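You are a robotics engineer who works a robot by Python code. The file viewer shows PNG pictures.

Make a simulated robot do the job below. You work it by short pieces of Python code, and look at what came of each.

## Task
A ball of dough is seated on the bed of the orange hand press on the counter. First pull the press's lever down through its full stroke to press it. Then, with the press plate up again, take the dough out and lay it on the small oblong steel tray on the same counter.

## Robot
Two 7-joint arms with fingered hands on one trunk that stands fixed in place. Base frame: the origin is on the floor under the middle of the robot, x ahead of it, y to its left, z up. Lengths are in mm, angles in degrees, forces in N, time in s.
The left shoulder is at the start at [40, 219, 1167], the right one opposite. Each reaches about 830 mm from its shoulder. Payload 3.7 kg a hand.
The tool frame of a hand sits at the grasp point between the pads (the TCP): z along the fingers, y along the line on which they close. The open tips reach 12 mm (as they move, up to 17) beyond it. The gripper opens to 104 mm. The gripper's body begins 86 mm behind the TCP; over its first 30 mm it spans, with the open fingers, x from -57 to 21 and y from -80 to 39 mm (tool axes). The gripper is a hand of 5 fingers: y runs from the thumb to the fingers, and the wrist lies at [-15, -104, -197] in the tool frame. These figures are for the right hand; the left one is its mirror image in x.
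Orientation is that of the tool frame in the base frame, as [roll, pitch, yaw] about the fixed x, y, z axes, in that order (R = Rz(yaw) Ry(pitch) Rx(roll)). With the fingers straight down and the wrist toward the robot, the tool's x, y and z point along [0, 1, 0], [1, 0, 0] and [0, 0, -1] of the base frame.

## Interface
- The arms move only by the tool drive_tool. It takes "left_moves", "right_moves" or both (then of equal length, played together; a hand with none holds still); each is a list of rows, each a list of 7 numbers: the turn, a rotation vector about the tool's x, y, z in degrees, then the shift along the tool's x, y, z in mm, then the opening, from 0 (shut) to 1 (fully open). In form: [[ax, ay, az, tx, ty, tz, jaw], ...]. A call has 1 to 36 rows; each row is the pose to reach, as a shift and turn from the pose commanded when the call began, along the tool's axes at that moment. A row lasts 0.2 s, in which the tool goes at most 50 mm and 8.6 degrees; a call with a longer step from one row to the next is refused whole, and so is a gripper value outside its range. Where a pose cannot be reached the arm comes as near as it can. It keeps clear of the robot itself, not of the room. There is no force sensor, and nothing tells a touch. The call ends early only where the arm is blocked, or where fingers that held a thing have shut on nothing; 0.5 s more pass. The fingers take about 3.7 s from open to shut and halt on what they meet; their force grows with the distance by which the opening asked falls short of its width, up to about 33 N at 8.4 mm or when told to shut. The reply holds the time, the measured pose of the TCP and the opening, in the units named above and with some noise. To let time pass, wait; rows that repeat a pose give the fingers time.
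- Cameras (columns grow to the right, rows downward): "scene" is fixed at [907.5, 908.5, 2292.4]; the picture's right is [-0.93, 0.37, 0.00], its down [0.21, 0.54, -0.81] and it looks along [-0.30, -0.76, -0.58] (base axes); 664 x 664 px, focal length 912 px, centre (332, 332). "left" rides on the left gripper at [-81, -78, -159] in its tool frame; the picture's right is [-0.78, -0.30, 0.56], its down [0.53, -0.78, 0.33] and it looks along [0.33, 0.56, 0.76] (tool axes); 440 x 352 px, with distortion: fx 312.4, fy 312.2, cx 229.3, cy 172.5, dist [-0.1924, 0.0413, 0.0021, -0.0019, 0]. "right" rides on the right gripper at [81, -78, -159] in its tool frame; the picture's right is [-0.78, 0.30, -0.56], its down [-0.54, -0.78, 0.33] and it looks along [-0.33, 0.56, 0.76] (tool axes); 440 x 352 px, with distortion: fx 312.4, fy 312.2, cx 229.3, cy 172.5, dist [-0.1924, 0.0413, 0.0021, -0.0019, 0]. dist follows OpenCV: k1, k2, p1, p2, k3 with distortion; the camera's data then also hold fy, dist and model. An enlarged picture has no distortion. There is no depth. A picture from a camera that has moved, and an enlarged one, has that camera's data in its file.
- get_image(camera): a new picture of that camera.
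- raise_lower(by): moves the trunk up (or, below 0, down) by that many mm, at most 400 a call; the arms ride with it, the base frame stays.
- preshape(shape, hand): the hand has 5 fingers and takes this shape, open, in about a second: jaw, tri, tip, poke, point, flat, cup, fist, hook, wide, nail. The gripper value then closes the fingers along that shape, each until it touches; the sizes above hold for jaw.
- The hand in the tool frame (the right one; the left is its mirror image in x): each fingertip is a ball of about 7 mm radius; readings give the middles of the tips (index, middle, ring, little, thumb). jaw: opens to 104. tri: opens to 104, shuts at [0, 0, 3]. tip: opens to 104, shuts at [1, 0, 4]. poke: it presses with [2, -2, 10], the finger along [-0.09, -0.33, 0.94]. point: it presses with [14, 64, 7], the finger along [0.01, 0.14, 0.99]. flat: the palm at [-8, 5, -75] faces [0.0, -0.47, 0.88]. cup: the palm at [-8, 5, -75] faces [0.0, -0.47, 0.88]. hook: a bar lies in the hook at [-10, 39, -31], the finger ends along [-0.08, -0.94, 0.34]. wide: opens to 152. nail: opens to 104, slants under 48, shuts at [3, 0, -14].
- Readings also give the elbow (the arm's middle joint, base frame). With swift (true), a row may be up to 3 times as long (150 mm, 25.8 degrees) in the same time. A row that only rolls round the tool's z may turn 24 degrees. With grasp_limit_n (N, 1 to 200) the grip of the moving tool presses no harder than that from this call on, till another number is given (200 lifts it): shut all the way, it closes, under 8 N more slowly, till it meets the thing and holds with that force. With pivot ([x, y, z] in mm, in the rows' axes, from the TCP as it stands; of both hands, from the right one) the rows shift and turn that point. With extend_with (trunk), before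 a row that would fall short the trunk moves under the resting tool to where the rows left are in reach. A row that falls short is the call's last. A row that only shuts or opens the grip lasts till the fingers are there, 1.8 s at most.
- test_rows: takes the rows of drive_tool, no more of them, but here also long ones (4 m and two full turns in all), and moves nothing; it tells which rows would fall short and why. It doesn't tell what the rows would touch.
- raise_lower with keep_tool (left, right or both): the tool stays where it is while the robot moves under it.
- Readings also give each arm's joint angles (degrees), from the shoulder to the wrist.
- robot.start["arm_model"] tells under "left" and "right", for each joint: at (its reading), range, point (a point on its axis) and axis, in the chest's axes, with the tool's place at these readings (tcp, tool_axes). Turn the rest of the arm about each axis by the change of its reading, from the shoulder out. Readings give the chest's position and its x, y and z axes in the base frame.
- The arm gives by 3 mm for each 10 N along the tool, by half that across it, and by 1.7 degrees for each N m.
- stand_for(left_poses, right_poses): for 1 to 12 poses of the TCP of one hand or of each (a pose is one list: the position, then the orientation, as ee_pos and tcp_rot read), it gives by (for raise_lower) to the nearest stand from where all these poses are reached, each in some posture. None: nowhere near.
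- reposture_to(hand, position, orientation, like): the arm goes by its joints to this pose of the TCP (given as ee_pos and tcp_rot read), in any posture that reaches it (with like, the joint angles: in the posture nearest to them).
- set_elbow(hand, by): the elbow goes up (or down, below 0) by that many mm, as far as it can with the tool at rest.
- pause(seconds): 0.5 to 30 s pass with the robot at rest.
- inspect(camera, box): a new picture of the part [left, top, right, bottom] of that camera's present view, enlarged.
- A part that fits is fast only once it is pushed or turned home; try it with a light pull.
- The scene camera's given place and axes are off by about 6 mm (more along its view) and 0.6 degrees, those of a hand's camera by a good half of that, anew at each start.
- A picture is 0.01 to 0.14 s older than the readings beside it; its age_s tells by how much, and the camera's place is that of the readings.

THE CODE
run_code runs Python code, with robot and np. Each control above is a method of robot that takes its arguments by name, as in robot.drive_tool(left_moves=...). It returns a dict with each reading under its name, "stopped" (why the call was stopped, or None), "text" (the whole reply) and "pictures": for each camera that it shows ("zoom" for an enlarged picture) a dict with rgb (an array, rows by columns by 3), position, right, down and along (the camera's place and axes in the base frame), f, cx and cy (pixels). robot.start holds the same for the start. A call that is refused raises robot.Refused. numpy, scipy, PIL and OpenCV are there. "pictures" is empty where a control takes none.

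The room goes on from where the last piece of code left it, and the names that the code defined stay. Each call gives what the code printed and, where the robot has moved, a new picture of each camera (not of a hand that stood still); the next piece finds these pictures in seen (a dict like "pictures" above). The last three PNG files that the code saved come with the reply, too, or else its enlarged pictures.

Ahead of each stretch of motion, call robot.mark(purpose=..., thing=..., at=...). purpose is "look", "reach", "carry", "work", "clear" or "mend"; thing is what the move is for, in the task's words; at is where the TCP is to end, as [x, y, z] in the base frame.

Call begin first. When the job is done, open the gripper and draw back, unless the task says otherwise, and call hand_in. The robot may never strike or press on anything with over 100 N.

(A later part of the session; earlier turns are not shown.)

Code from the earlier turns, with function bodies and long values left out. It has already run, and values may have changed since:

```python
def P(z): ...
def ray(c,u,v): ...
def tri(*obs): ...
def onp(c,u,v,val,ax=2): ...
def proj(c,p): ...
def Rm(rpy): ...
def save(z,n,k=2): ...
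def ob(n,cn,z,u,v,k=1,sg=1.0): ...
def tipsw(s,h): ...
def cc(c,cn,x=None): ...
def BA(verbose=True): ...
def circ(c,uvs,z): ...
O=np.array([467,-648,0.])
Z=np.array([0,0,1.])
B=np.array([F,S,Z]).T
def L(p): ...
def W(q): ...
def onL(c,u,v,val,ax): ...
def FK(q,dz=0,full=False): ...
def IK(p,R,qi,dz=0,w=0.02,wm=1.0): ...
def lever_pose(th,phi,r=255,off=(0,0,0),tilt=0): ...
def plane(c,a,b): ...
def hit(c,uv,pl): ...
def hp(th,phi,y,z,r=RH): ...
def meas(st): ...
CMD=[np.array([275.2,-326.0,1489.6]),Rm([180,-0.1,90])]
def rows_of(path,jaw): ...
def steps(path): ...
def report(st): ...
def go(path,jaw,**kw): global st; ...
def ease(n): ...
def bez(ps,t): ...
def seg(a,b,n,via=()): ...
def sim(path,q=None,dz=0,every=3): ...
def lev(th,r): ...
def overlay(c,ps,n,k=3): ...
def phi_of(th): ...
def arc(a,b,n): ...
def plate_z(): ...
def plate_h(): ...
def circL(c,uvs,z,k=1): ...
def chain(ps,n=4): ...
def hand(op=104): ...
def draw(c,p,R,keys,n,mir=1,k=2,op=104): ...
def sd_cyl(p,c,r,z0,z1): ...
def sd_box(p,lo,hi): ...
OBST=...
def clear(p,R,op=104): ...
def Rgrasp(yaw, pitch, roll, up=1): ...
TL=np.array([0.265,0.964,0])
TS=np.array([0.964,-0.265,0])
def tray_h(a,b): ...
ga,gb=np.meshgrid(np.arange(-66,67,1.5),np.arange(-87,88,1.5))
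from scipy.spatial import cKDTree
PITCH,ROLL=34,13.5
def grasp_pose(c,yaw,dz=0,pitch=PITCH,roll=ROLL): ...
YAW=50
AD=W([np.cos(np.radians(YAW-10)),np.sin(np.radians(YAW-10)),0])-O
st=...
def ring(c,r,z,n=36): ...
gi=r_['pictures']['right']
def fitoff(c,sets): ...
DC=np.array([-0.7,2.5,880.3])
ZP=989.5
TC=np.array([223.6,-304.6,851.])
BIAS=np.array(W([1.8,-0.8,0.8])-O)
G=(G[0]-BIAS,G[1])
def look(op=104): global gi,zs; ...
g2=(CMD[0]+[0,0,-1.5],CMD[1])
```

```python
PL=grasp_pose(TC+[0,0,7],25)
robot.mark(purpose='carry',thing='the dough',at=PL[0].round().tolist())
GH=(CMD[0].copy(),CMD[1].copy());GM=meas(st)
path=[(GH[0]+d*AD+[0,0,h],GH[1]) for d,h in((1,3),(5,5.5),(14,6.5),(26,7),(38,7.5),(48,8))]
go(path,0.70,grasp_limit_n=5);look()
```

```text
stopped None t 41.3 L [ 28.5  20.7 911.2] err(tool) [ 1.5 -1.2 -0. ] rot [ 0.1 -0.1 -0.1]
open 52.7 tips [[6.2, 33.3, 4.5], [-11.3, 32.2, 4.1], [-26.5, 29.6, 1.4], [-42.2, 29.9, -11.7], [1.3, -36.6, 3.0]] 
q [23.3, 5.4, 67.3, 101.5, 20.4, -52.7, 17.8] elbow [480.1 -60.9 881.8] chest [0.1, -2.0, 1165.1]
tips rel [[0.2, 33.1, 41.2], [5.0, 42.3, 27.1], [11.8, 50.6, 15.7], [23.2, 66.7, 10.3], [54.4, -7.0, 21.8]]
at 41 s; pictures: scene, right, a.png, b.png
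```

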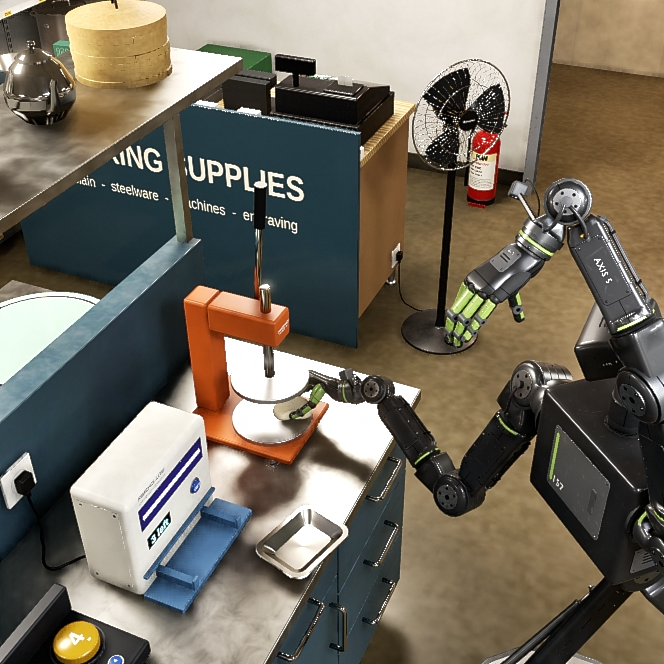

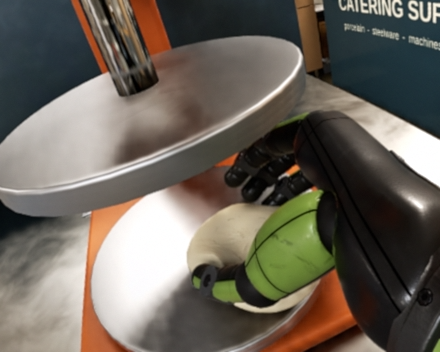

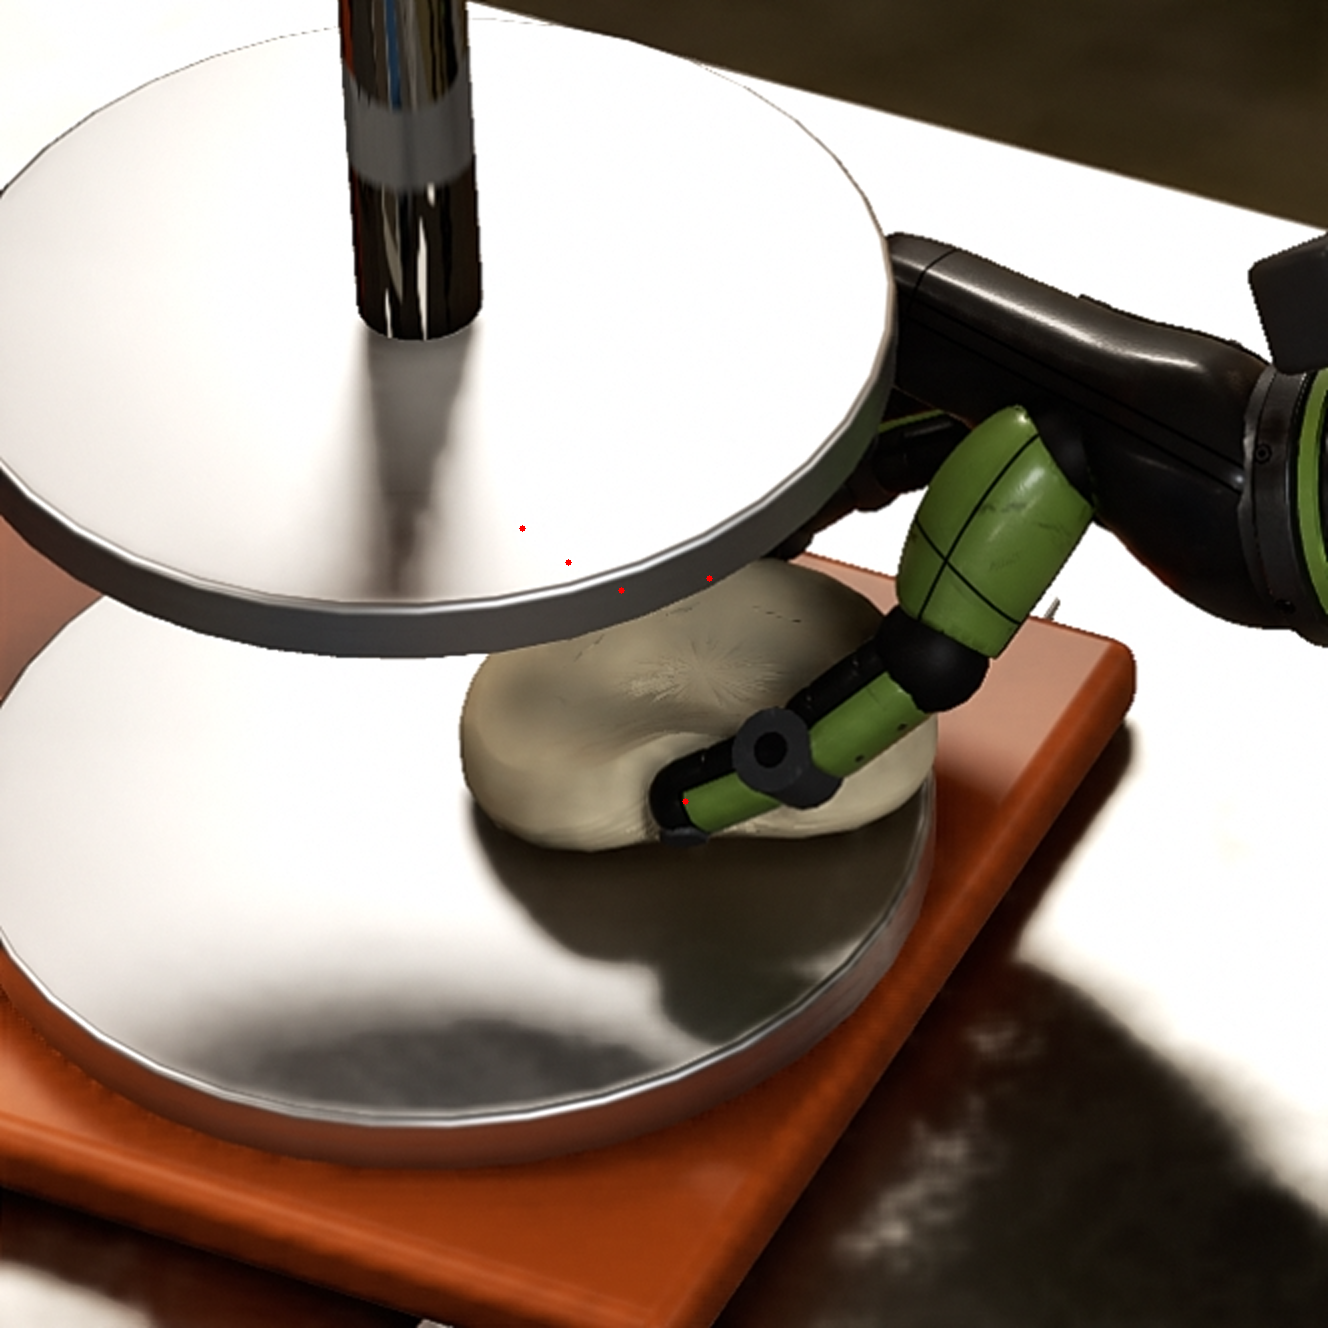

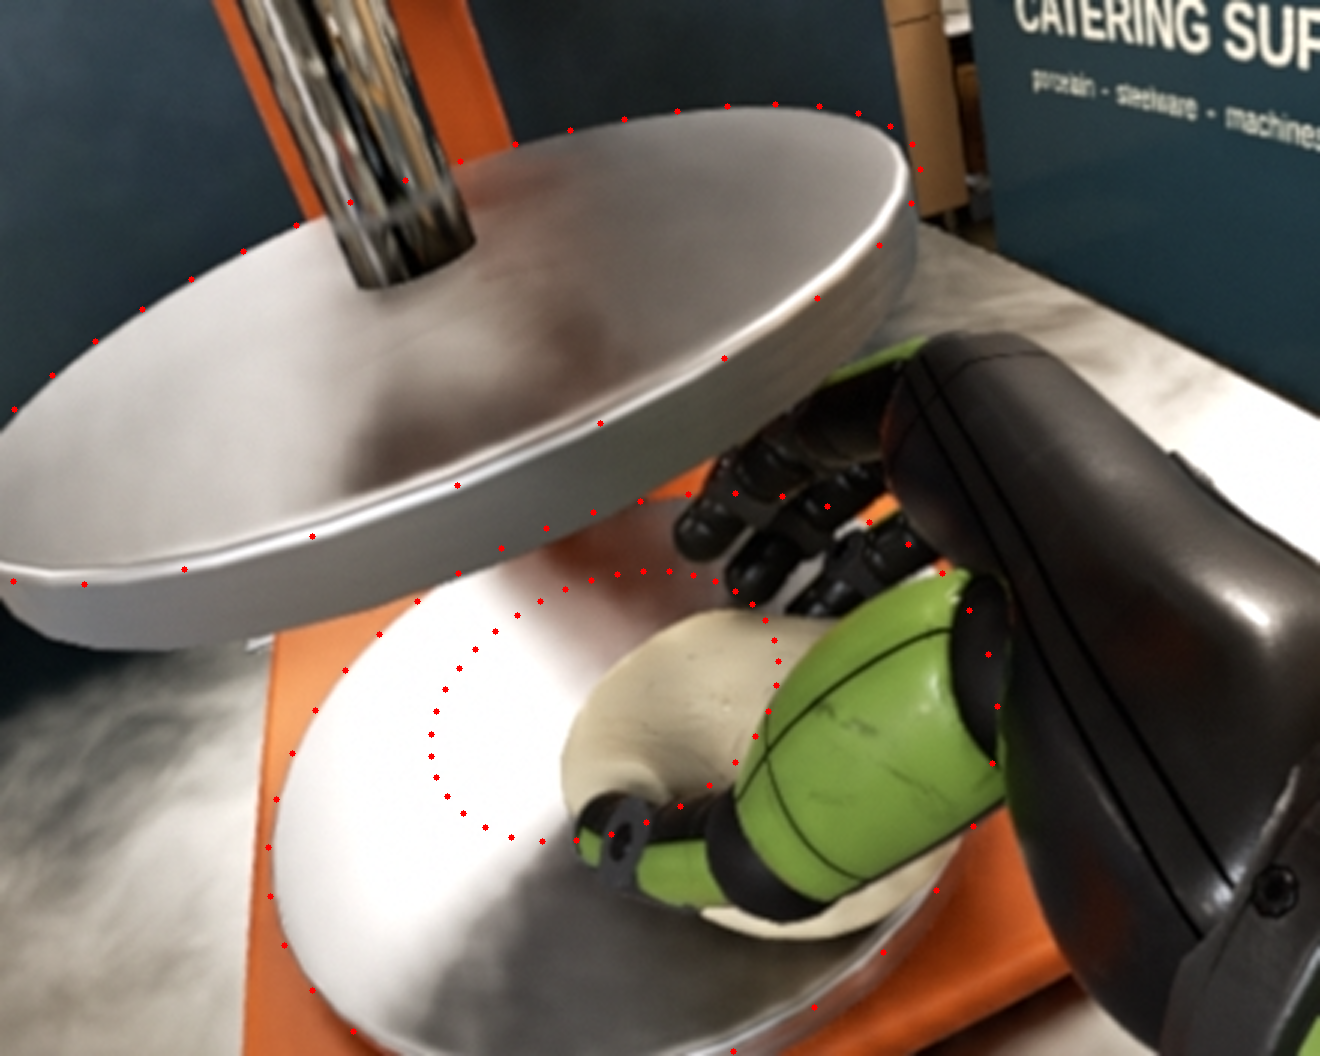

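```python
DCT=GH[1].T@(W(DC+[2,-2,0])-GM[0])   # dough's underside centre in the tool frame
def place(yaw,h):
    R=Rgrasp(yaw,PITCH,ROLL-2);return W(TC+[0,0,h])-R@DCT-BIAS,R
HOV=place(42,36)
path=seg(CMD,HOV,15,via=[W([170,140,918]),W([190,-40,935]),W([212,-250,935])])
print(steps(path),[clear(*x,55).get('plate') for x in path[:8:2]])
go(path,0.70,grasp_limit_n=3)
zt_=robot.inspect(camera='scene',box=[245,475,365,595]);overlay(cc(P(zt_),'scene'),tipsw(st,'right'),'a.png',2)
gi=st['pictures']['right'] if 'right' in st['pictures'] else robot.get_image(camera='right')['pictures']['right']
def rrect(r,z):
    o=[]
    for k,(sa,sb) in enumerate(((1,1),(-1,1),(-1,-1),(1,-1))):
        for t in np.linspace(0,np.pi/2,4)+k*np.pi/2:o.append(W(TC+(sa*(r+24)+10*np.cos(t))*TS+(sb*(r+45)+10*np.sin(t))*TL+z*Z))
    return o
overlay(cc(gi,'right'),rrect(0,0)+rrect(30,22),'b.png')
```

```text
(np.float64(49.28030218332212), np.float64(0.6865406217342592)) [(19.4, 'index'), None, None, None]
stopped None t 45.9 L [ 209.6 -313.1  910.7] err(tool) [ 1.3 -0.7 -0. ] rot [-0.3  0.1 -0.2]
open 73.0 tips [[6.1, 43.2, 4.1], [-10.9, 43.5, 4.2], [-27.4, 44.2, 0.0], [-41.9, 45.3, -13.0], [-0.8, -44.5, 3.5]] 
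q [15.4, 12.2, -24.8, 108.7, -49.8, -89.3, 120.3] elbow [494.7 -29.3 870.3] chest [1.4, -1.3, 1166.1]
at 46 s; pictures: scene, right, a.png, b.png
```

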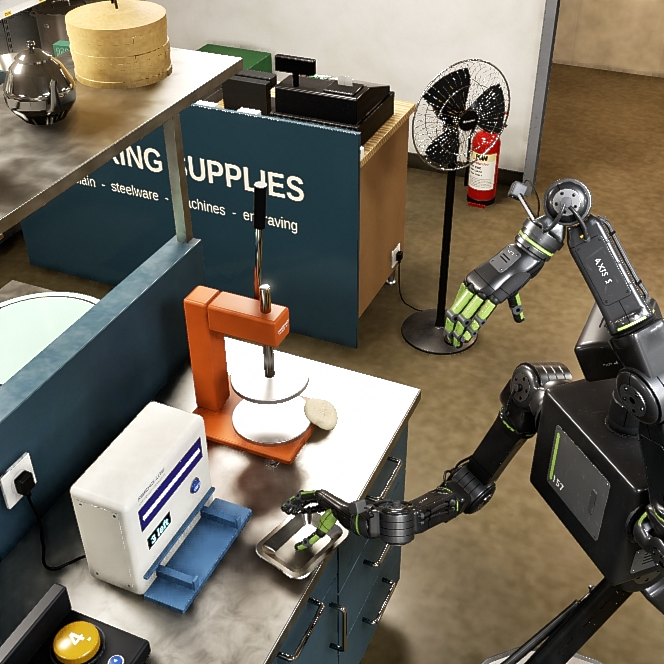

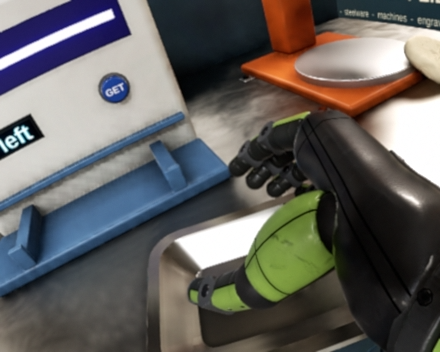

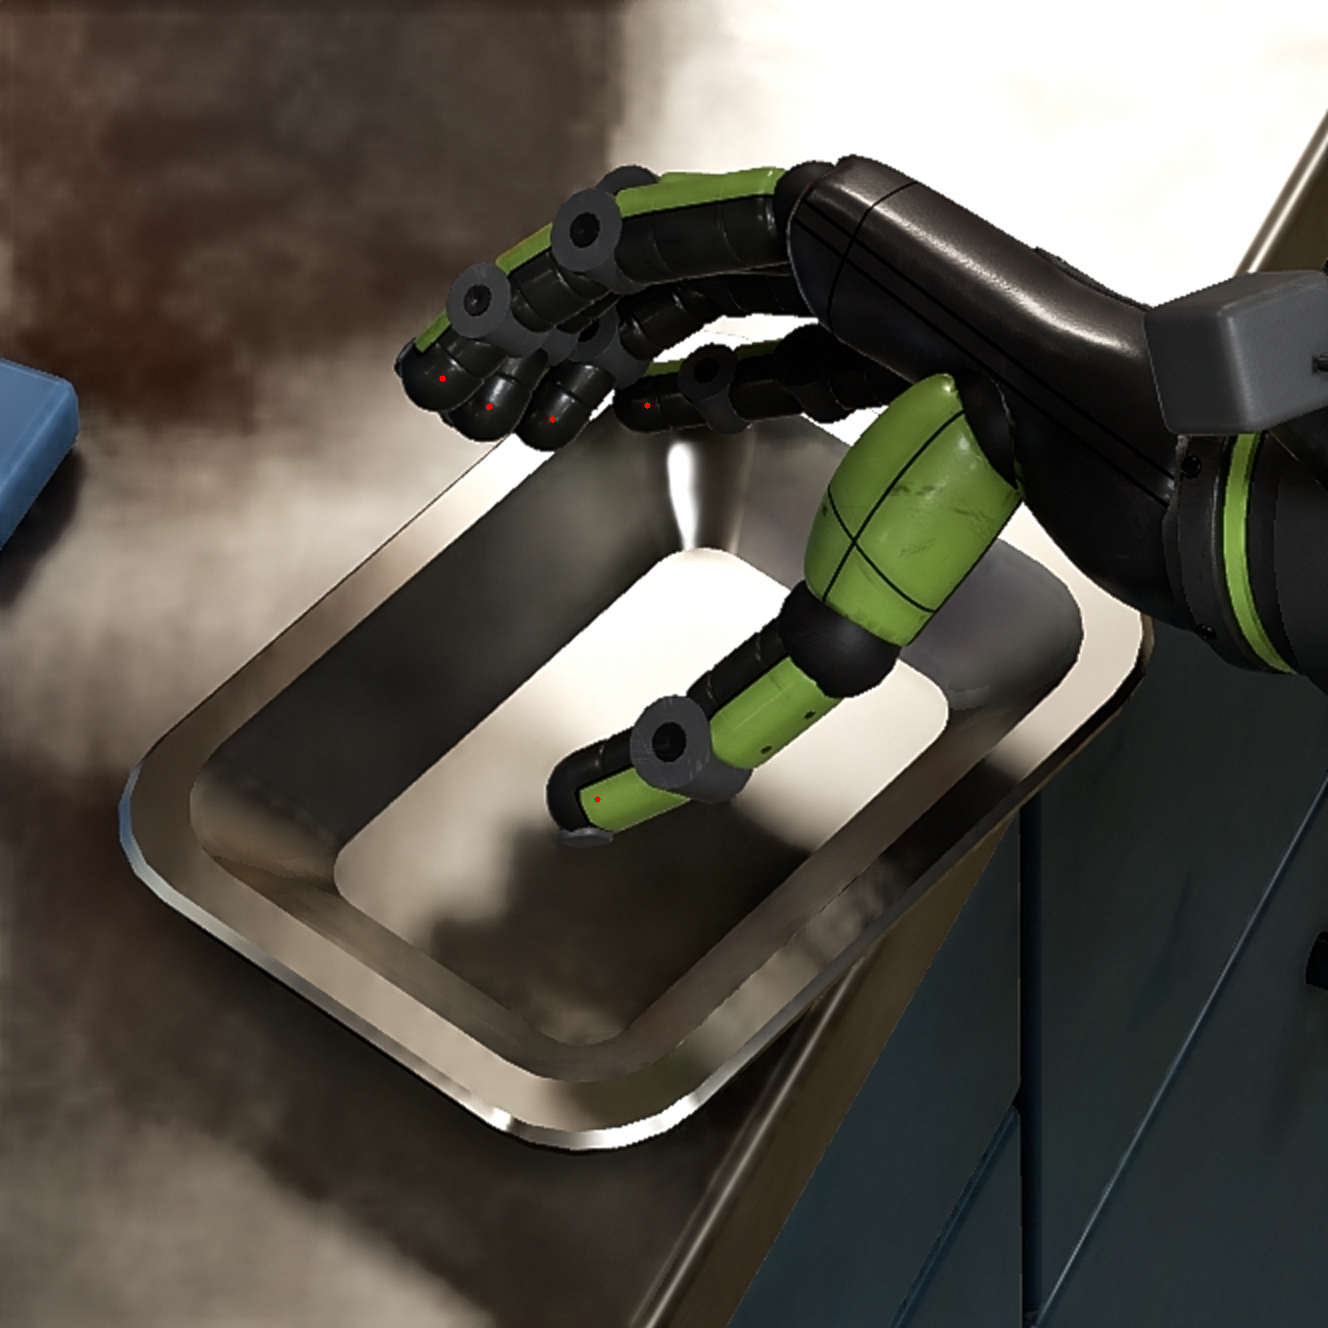

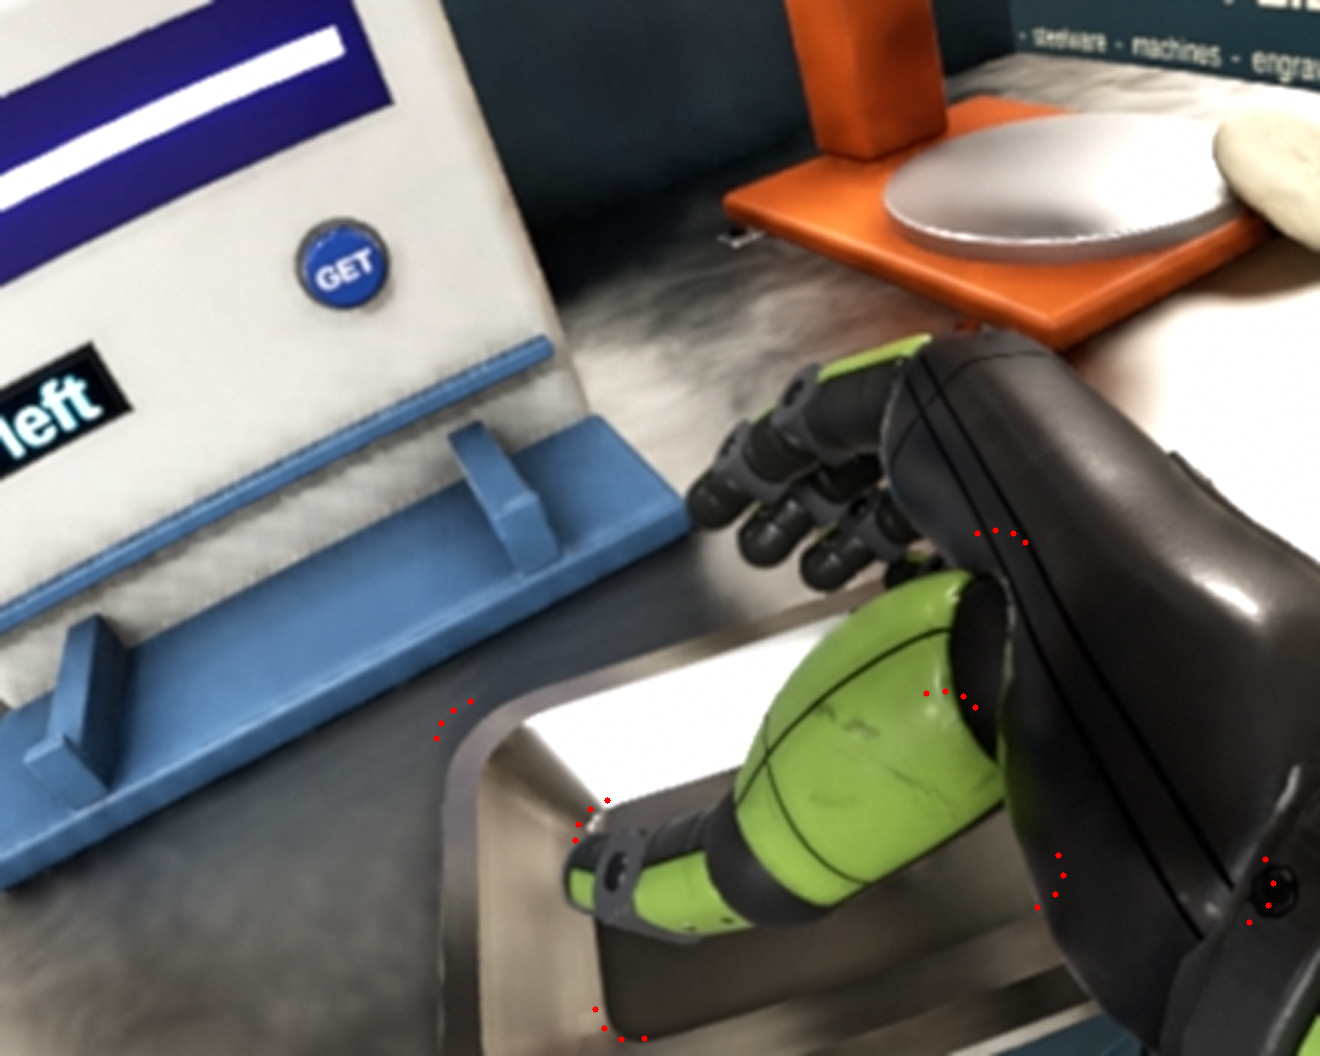

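```python
zu=robot.inspect(camera='scene',box=[265,360,375,470]);save(zu,'a.png')
zv=robot.inspect(camera='right',box=[350,10,440,100]);save(zv,'b.png',3)
zw=robot.get_image(camera='left');save(zw['pictures']['left'],'c.png',1)
```

```text
at 46 s; pictures: a.png, b.png, c.png
```

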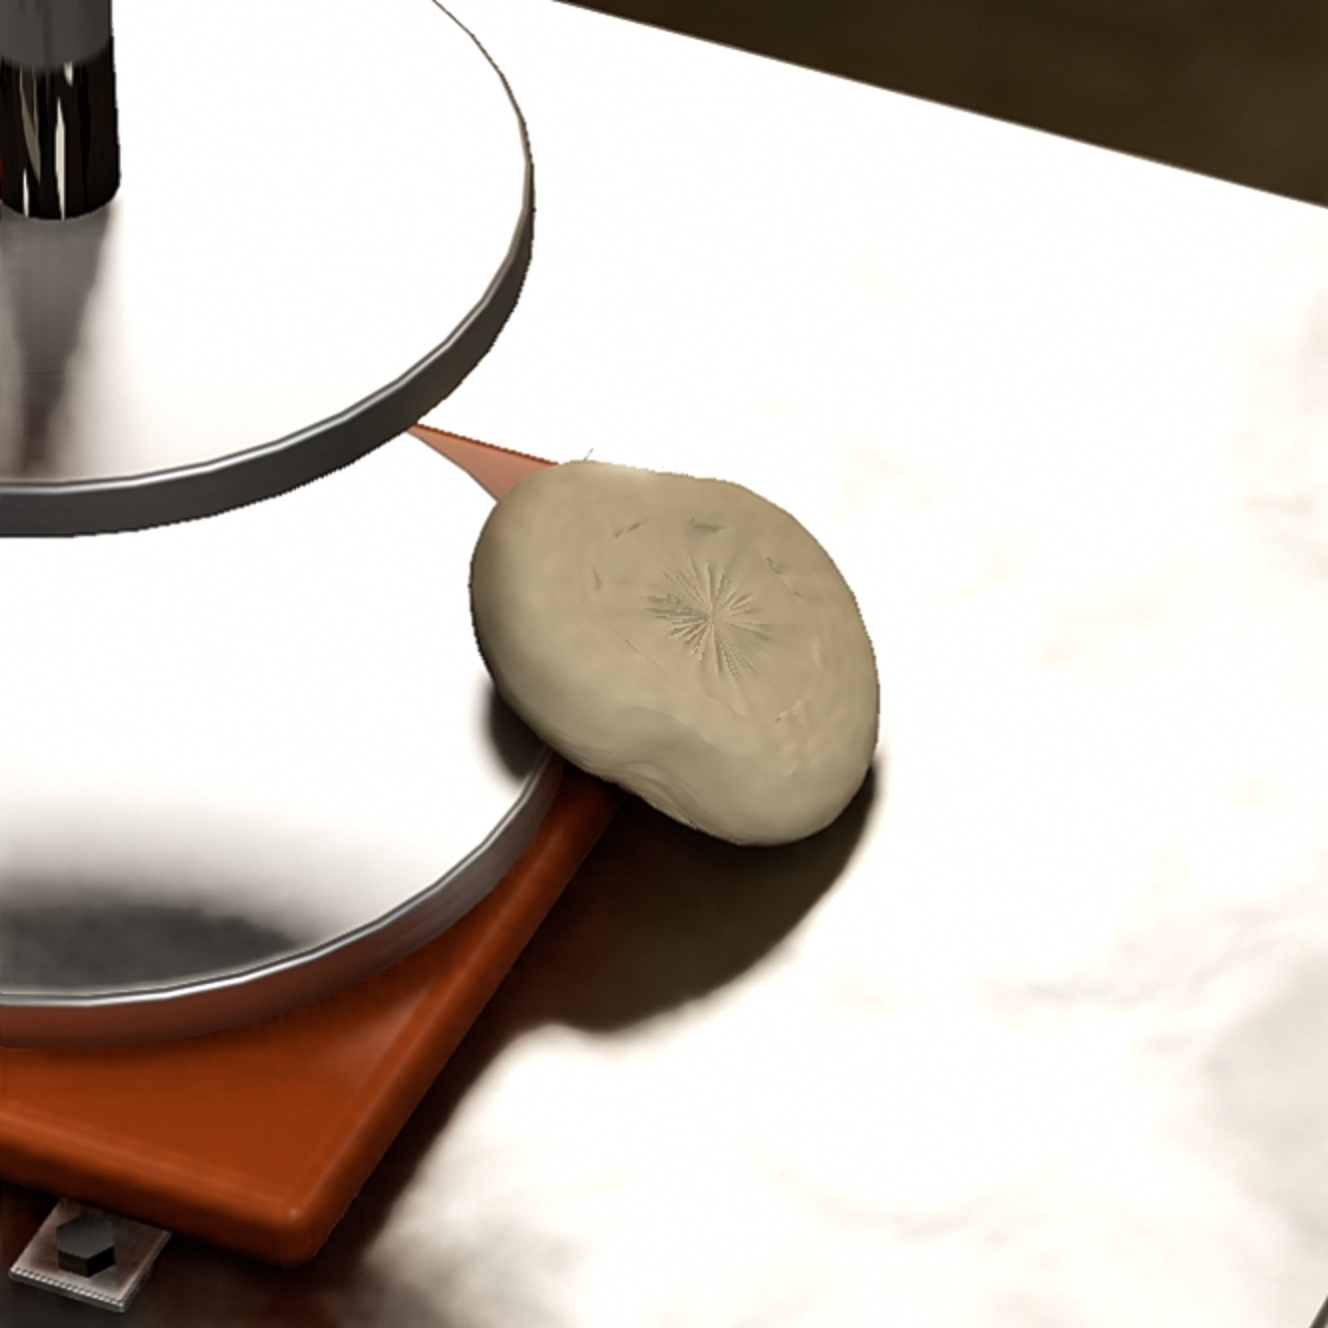

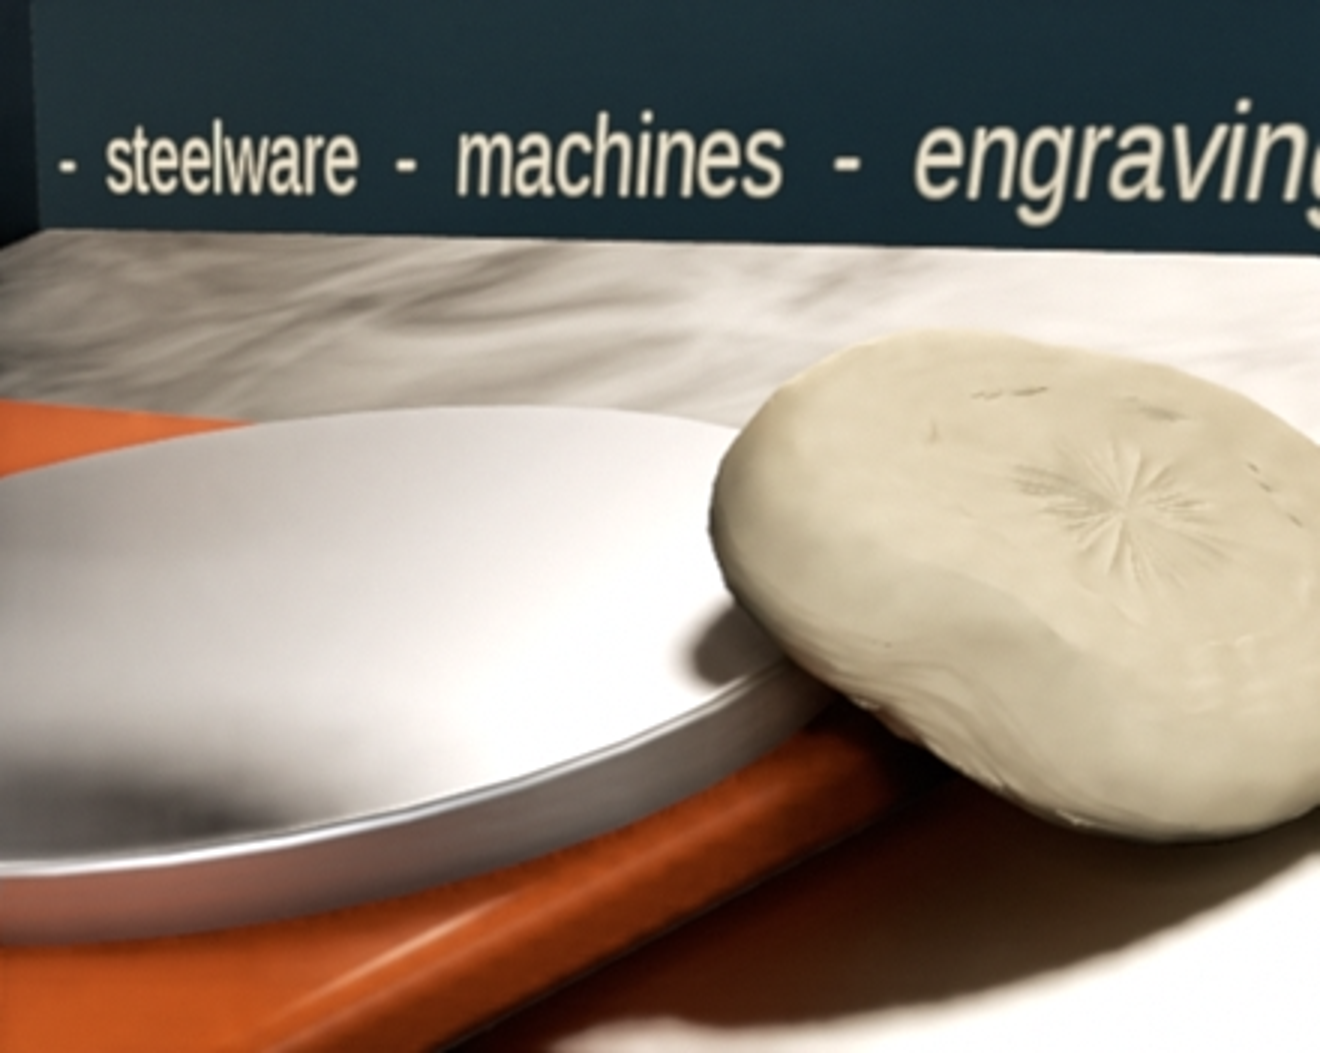

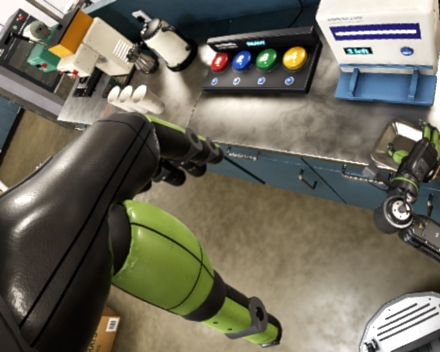

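```python
cu=cc(P(zu),'scene');cv=cc(P(zv),'right')
off,e=fitoff(cv,[([(0,478),(250,425),(500,405),(730,428),(780,665),(600,757),(400,820),(200,863),(0,878)],94,DC[2])]);print(off,e)
cv2_=dict(cv);cv2_['position']=cv['position']-(W(off)-O)
fe=[((710,617),(1122,513)),((627,529),(1010,393)),((597,578),(935,435)),((705,525),(1152,410)),((773,564),(1258,476)),((795,713),(1235,650))]
for cam in (cv,cv2_):
    pp=[tri((cu,a[0]/2,a[1]/2),(cam,b[0]/3,b[1]/3)) for a,b in fe];print([(L(p).round(1).tolist(),e[0]) for p,e in pp])
    Q=L(np.array([p for p,e in pp]));n=np.linalg.svd(Q-Q.mean(0))[2][2];n*=np.sign(n[2]);print('normal',n*100)
outl=[(470,590),(495,505),(570,462),(650,470),(730,482),(800,530),(860,610),(880,700),(860,780),(810,835),(745,845),(680,820),(620,785),(550,745),(495,680)]
print(np.array([L(hit(cu,(u/2,v/2),(W(Q[0]-11*n),B@n))) for u,v in outl]).round().tolist())
```

```text
[ 5.1 -8.5  0.1] 2.2699664428602175
[([104.4, 62.5, 882.6], 0.2), ([84.8, 66.3, 895.5], 0.0), ([85.5, 51.1, 895.1], 0.0), ([95.4, 80.1, 889.4], 0.0), ([108.0, 84.3, 880.3], 0.0), ([124.8, 57.4, 869.0], 0.1)]
normal [55.5 -1.4 83.1]
[([107.4, 57.1, 888.1], 0.5), ([87.5, 62.0, 900.0], 0.5), ([88.2, 46.9, 899.7], 0.7), ([98.0, 75.2, 894.2], 0.3), ([110.8, 78.6, 885.8], 0.2), ([128.1, 50.6, 875.7], 0.3)]
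normal [51.7 -0.1 85.6]
[[67.0, 33.0, 900.0], [62.0, 55.0, 903.0], [68.0, 77.0, 899.0], [80.0, 88.0, 892.0], [92.0, 99.0, 885.0], [107.0, 101.0, 876.0], [123.0, 94.0, 866.0], [134.0, 78.0, 859.0], [138.0, 57.0, 856.0], [137.0, 38.0, 858.0], [128.0, 25.0, 862.0], [117.0, 20.0, 869.0], [106.0, 17.0, 876.0], [92.0, 14.0, 884.0], [79.0, 19.0, 893.0]]
at 46 s; pictures: none, as the robot has not moved
```

```python
OBST['base']=lambda p:sd_box(p,[-190,-108,840],[101,110,868]);OBST['counter']=lambda p:sd_box(p,[-320,-2000,0],[280,260,850])
OBST['plate']=lambda p:sd_cyl(p,DC,90,ZP,1002)
TC=np.array([225,-304,852.]);TP=(TC*[1,1,0]+ga[...,None]*TS+gb[...,None]*TL+(tray_h(ga,gb)-5)[...,None]*Z).reshape(-1,3);KT=cKDTree(TP)
def gp2(c,tilt,yaw,dt=(-5.5,0,-2)):
    t=np.radians(tilt);n=np.array([np.sin(t),0,np.cos(t)]);u=np.array([-np.cos(t),0,np.sin(t)]);a=np.radians(yaw)
    y=np.cos(a)*np.array([0,1,0])+np.sin(a)*u;R=B@np.array([np.cross(y,-n),y,-n]).T
    return W(c)-R@np.array(dt,float),R
D2=np.array([100.5,58,878]);G2=gp2(D2,31,30)
for op in (98,76,60):
    H=hand(op);print(op,L(np.array([H[k][-1,:3] for k in('index','middle','ring','little','thumb')])@G2[1].T+G2[0]).round().tolist(),clear(*G2,op))
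PRE2=(G2[0]-55*G2[1][:,2],G2[1])
path=seg(CMD,PRE2,14,via=[W([200,-290,975]),W([155,50,975])]);print(steps(path),[min(v[0] for v in clear(*x).values()) if clear(*x) else None for x in path])
q=sim(path);p5=seg(PRE2,G2,3);q=sim(p5,q)
PL2=gp2(TC+[0,0,18],0,70);p6=seg(G2,PL2,14,via=[W([160,60,960]),W([220,-300,960])]);sim(p6,q)
print(robot.test_rows(right_moves=rows_of(path+p5+p6,1))['text'])
```

```text
98 [[65.0, 101.0, 893.0], [77.0, 109.0, 885.0], [92.0, 119.0, 881.0], [114.0, 124.0, 889.0], [119.0, 6.0, 862.0]] {'bed': (17.5, 'thumb'), 'base': (8.0, 'ring'), 'counter': (4.3, 'thumb')}
76 [[70.0, 91.0, 890.0], [82.0, 100.0, 882.0], [96.0, 109.0, 878.0], [117.0, 114.0, 885.0], [114.0, 15.0, 865.0]] {'bed': (13.5, 'thumb'), 'base': (2.6, 'ring'), 'counter': (7.2, 'thumb')}
60 [[74.0, 84.0, 888.0], [86.0, 93.0, 880.0], [100.0, 102.0, 876.0], [120.0, 107.0, 881.0], [111.0, 22.0, 867.0]] {'bed': (10.8, 'index'), 'base': (0.5, 'ring'), 'counter': (9.2, 'thumb')}
(np.float64(47.720597768042474), np.float64(3.167792024048468)) [24.8, 35.0, None, None, None, None, None, 39.3, 29.5, 32.1, 38.9, None, None, None]
0 [ 15.8  11.7 -23.  109.6 -49.  -90.4 117.6] 0.0 tcp [ 208. -307.  918.] elb,wr [[494.0, -33.0, 872.0], [417.0, -287.0, 997.0]]
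3 [ 15.3  12.4 -14.9 118.1 -46.1 -97.1 104.6] 0.0 tcp [ 197. -249.  946.] elb,wr [[491.0, -27.0, 873.0], [400.0, -251.0, 1040.0]]
6 [   8.6   18.1    4.1  129.   -36.4 -100.8   89.9] 0.0 tcp [ 175. -122.  961.] elb,wr [[490.0, 25.0, 873.0], [366.0, -151.0, 1073.0]]
9 [  1.5  22.7  25.4 128.6 -24.9 -98.1  79.7] 0.0 tcp [148.   2. 953.] elb,wr [[496.0, 74.0, 879.0], [324.0, -55.0, 1079.0]]
12 [  1.3  24.   31.3 121.3 -24.5 -95.6  76.1] 0.0 tcp [128.  53. 932.] elb,wr [[492.0, 81.0, 883.0], [289.0, -26.0, 1066.0]]
13 [  2.2  23.8  31.  119.3 -25.9 -95.4  75.7] 0.0 tcp [124.  55. 926.] elb,wr [[489.0, 76.0, 882.0], [281.0, -28.0, 1061.0]]
0 [  2.3  22.9  30.9 116.5 -26.5 -92.3  76.8] 0.0 tcp [115.  55. 912.] elb,wr [[492.0, 73.0, 880.0], [273.0, -28.0, 1047.0]]
2 [  2.8  21.6  30.6 109.2 -27.9 -85.5  80. ] 0.0 tcp [ 95.  55. 879.] elb,wr [[495.0, 66.0, 878.0], [253.0, -28.0, 1014.0]]
0 [  2.5  21.9  31.2 112.1 -26.2 -87.7  76.5] 0.0 tcp [104.  54. 889.] elb,wr [[495.0, 69.0, 878.0], [261.0, -26.0, 1027.0]]
3 [   6.6   21.6   26.2  121.7  -24.8 -100.4   64.6] 0.0 tcp [141.   5. 923.] elb,wr [[482.0, 51.0, 880.0], [292.0, -59.0, 1075.0]]
6 [  20.4   13.7    8.5  121.   -35.  -113.    55.3] 0.0 tcp [ 182. -122.  938.] elb,wr [[463.0, -34.0, 886.0], [322.0, -168.0, 1107.0]]
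9 [  30.2    0.9   -1.9  106.5  -41.8 -112.7   52.8] 0.0 tcp [ 212. -251.  919.] elb,wr [[479.0, -123.0, 904.0], [335.0, -283.0, 1103.0]]
12 [  32.2   -4.    -2.5   95.5  -39.5 -107.7   51.9] 0.0 tcp [ 222. -306.  879.] elb,wr [[492.0, -148.0, 911.0], [329.0, -329.0, 1074.0]]
13 [  31.8   -4.1   -2.1   94.1  -38.4 -106.4   51.1] 0.0 tcp [ 223. -309.  868.] elb,wr [[494.0, -147.0, 909.0], [326.0, -331.0, 1065.0]]
every row is in reach
right fingertips at the last pose, as now bent (base frame): [[553.0, -307.0, 865.0], [538.0, -314.0, 865.0], [524.0, -322.0, 869.0], [510.0, -329.0, 882.0], [511.0, -230.0, 866.0]]
at 46 s; pictures: scene
```

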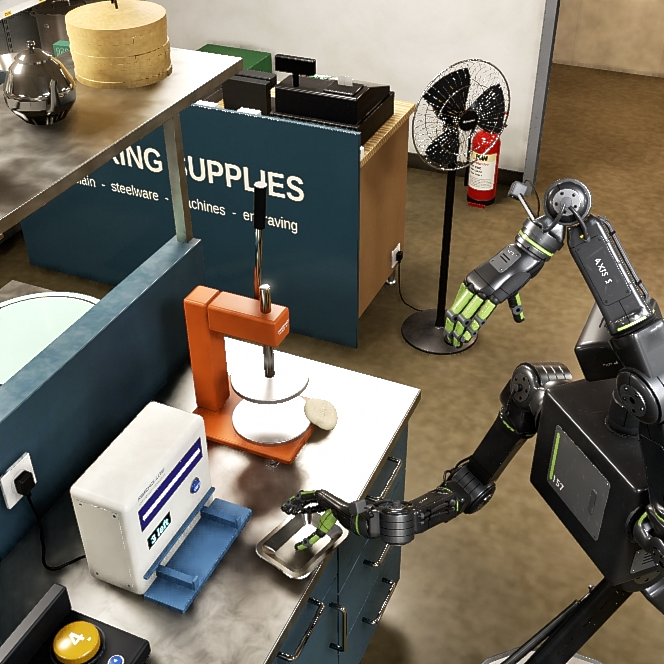

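```python
robot.mark(purpose='mend',thing='the dough',at=G2[0].round().tolist())
go(path,np.minimum(0.97,0.7+0.04*np.arange(1,15)))
def dring(c,tilt,r=44):
    t=np.radians(tilt);u=np.array([-np.cos(t),0,np.sin(t)]);return [W(c+r*np.cos(a)*u+r*np.sin(a)*np.array([0,1,0])) for a in np.arange(24)*np.pi/12]
zs=robot.inspect(camera='scene',box=[265,350,375,460]);overlay(cc(P(zs),'scene'),list(tipsw(st,'right'))+dring(D2,31),'a.png',2)
gi=robot.get_image(camera='right')['pictures']['right']
overlay(cc(gi,'right'),ring(DC,94,DC[2])+ring(DC,90,DC[2]+121.2)+dring(D2,31),'b.png')
```

```text
stopped None t 49.0 L [125.1  55.1 927.7] err(tool) [-0.1 -0.2 -2.3] rot [-0.   0.2  0.2]
open 99.7 tips [[6.7, 54.4, 4.8], [-10.8, 58.4, 4.1], [-26.6, 58.1, -0.1], [-42.4, 56.2, -18.6], [-0.6, -58.7, 2.1]] 
q [-0.3, 28.1, 28.4, 120.2, -23.0, -98.6, 80.7] elbow [481.3  99.5 890.7] chest [0.8, -2.3, 1166.1]
at 49 s; pictures: scene, right, a.png, b.png
```

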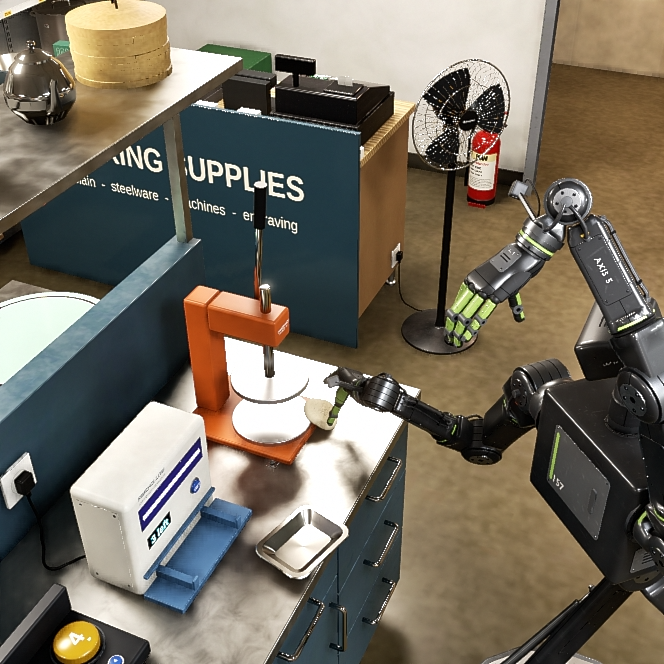

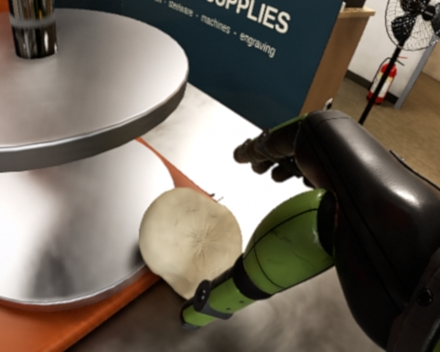

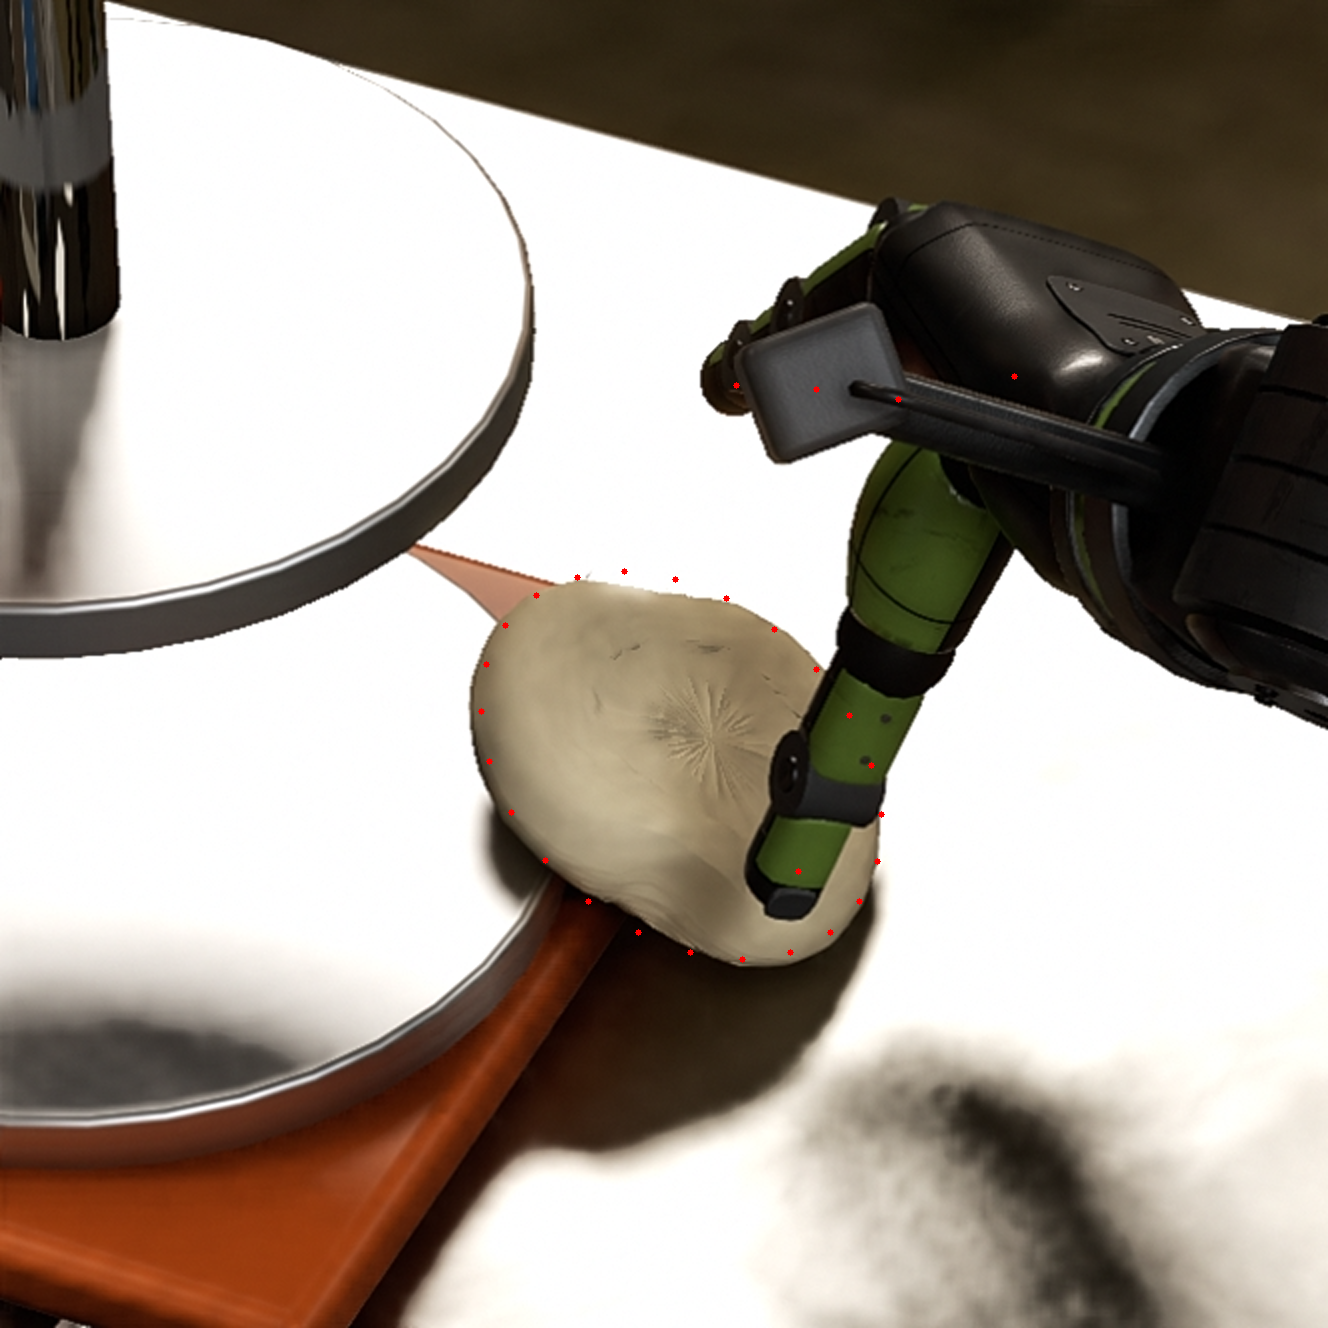

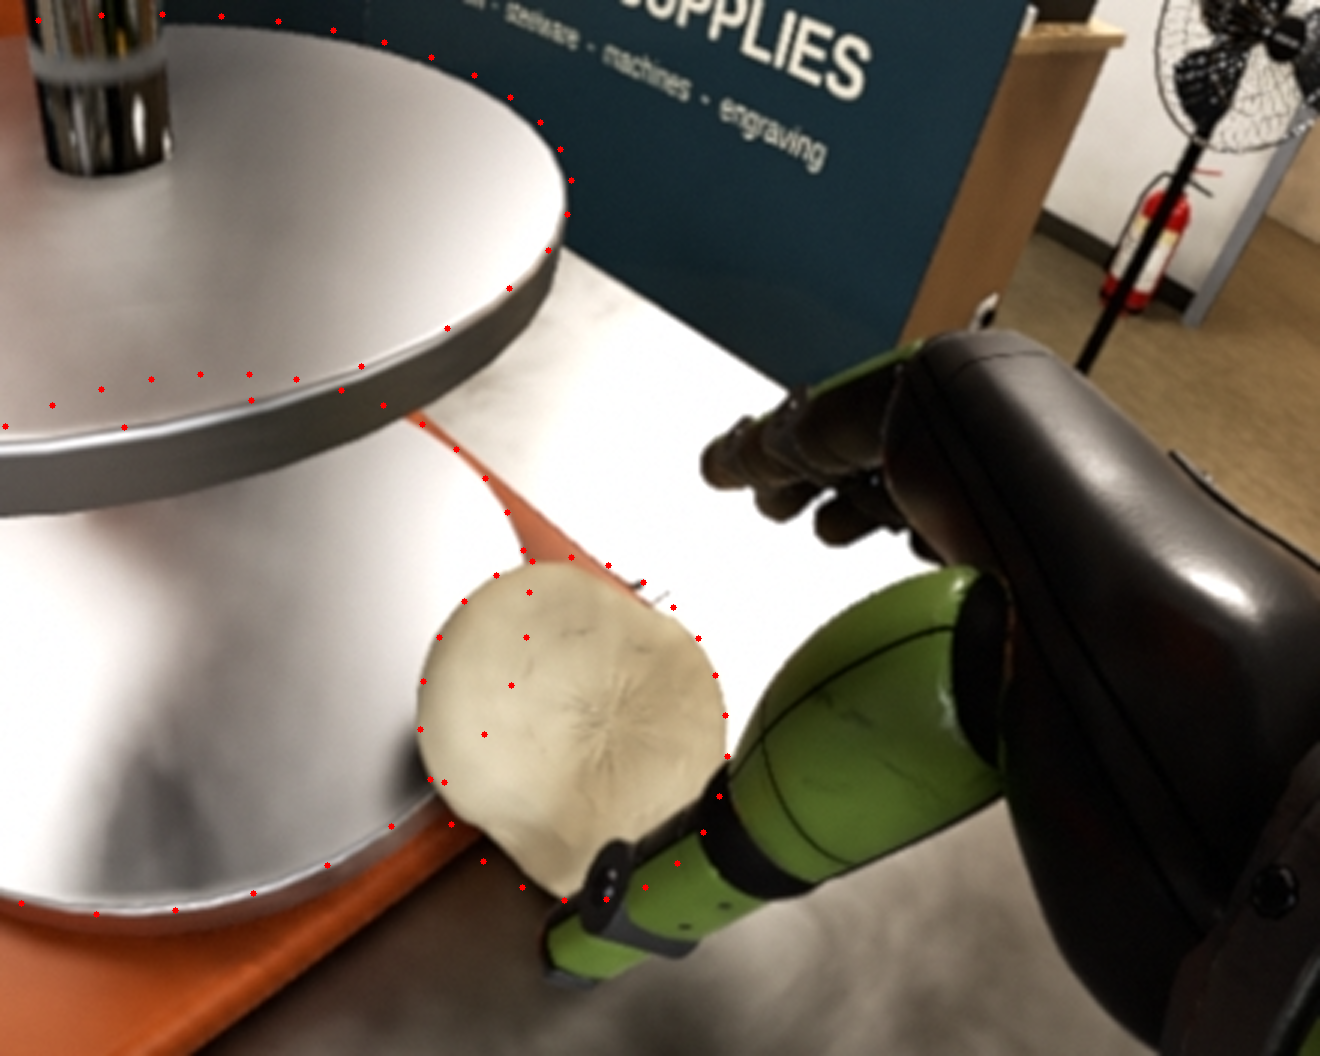

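```python
G2c=(G2[0]+G2[1]@[1,0,2.0],G2[1])
go(seg(CMD,G2c,5),0.97)
def look2():
    global zs,gi
    zs=robot.inspect(camera='scene',box=[265,350,375,460]);save(zs,'a.png')
    gi=robot.get_image(camera='right')['pictures']['right'];save(gi,'b.png',3)
    print(L(tipsw(st,'right')).round().tolist())
look2()
```

```text
stopped None t 50.4 L [ 92.6  53.1 877.8] err(tool) [ 1.8 -0.9  0.3] rot [-0.1  0.2  0.3]
open 99.7 tips [[6.7, 54.4, 4.8], [-10.8, 58.4, 4.1], [-26.6, 58.1, -0.1], [-42.4, 56.2, -18.6], [-0.6, -58.7, 2.1]] 
q [-0.3, 27.0, 26.4, 109.6, -24.4, -89.0, 86.5] elbow [487.9  94.4 888.8] chest [0.8, -2.3, 1166.4]
[[62.0, 97.0, 891.0], [74.0, 109.0, 884.0], [88.0, 117.0, 881.0], [110.0, 123.0, 889.0], [117.0, 2.0, 861.0]]
at 50 s; pictures: scene, right, a.png, b.png
```

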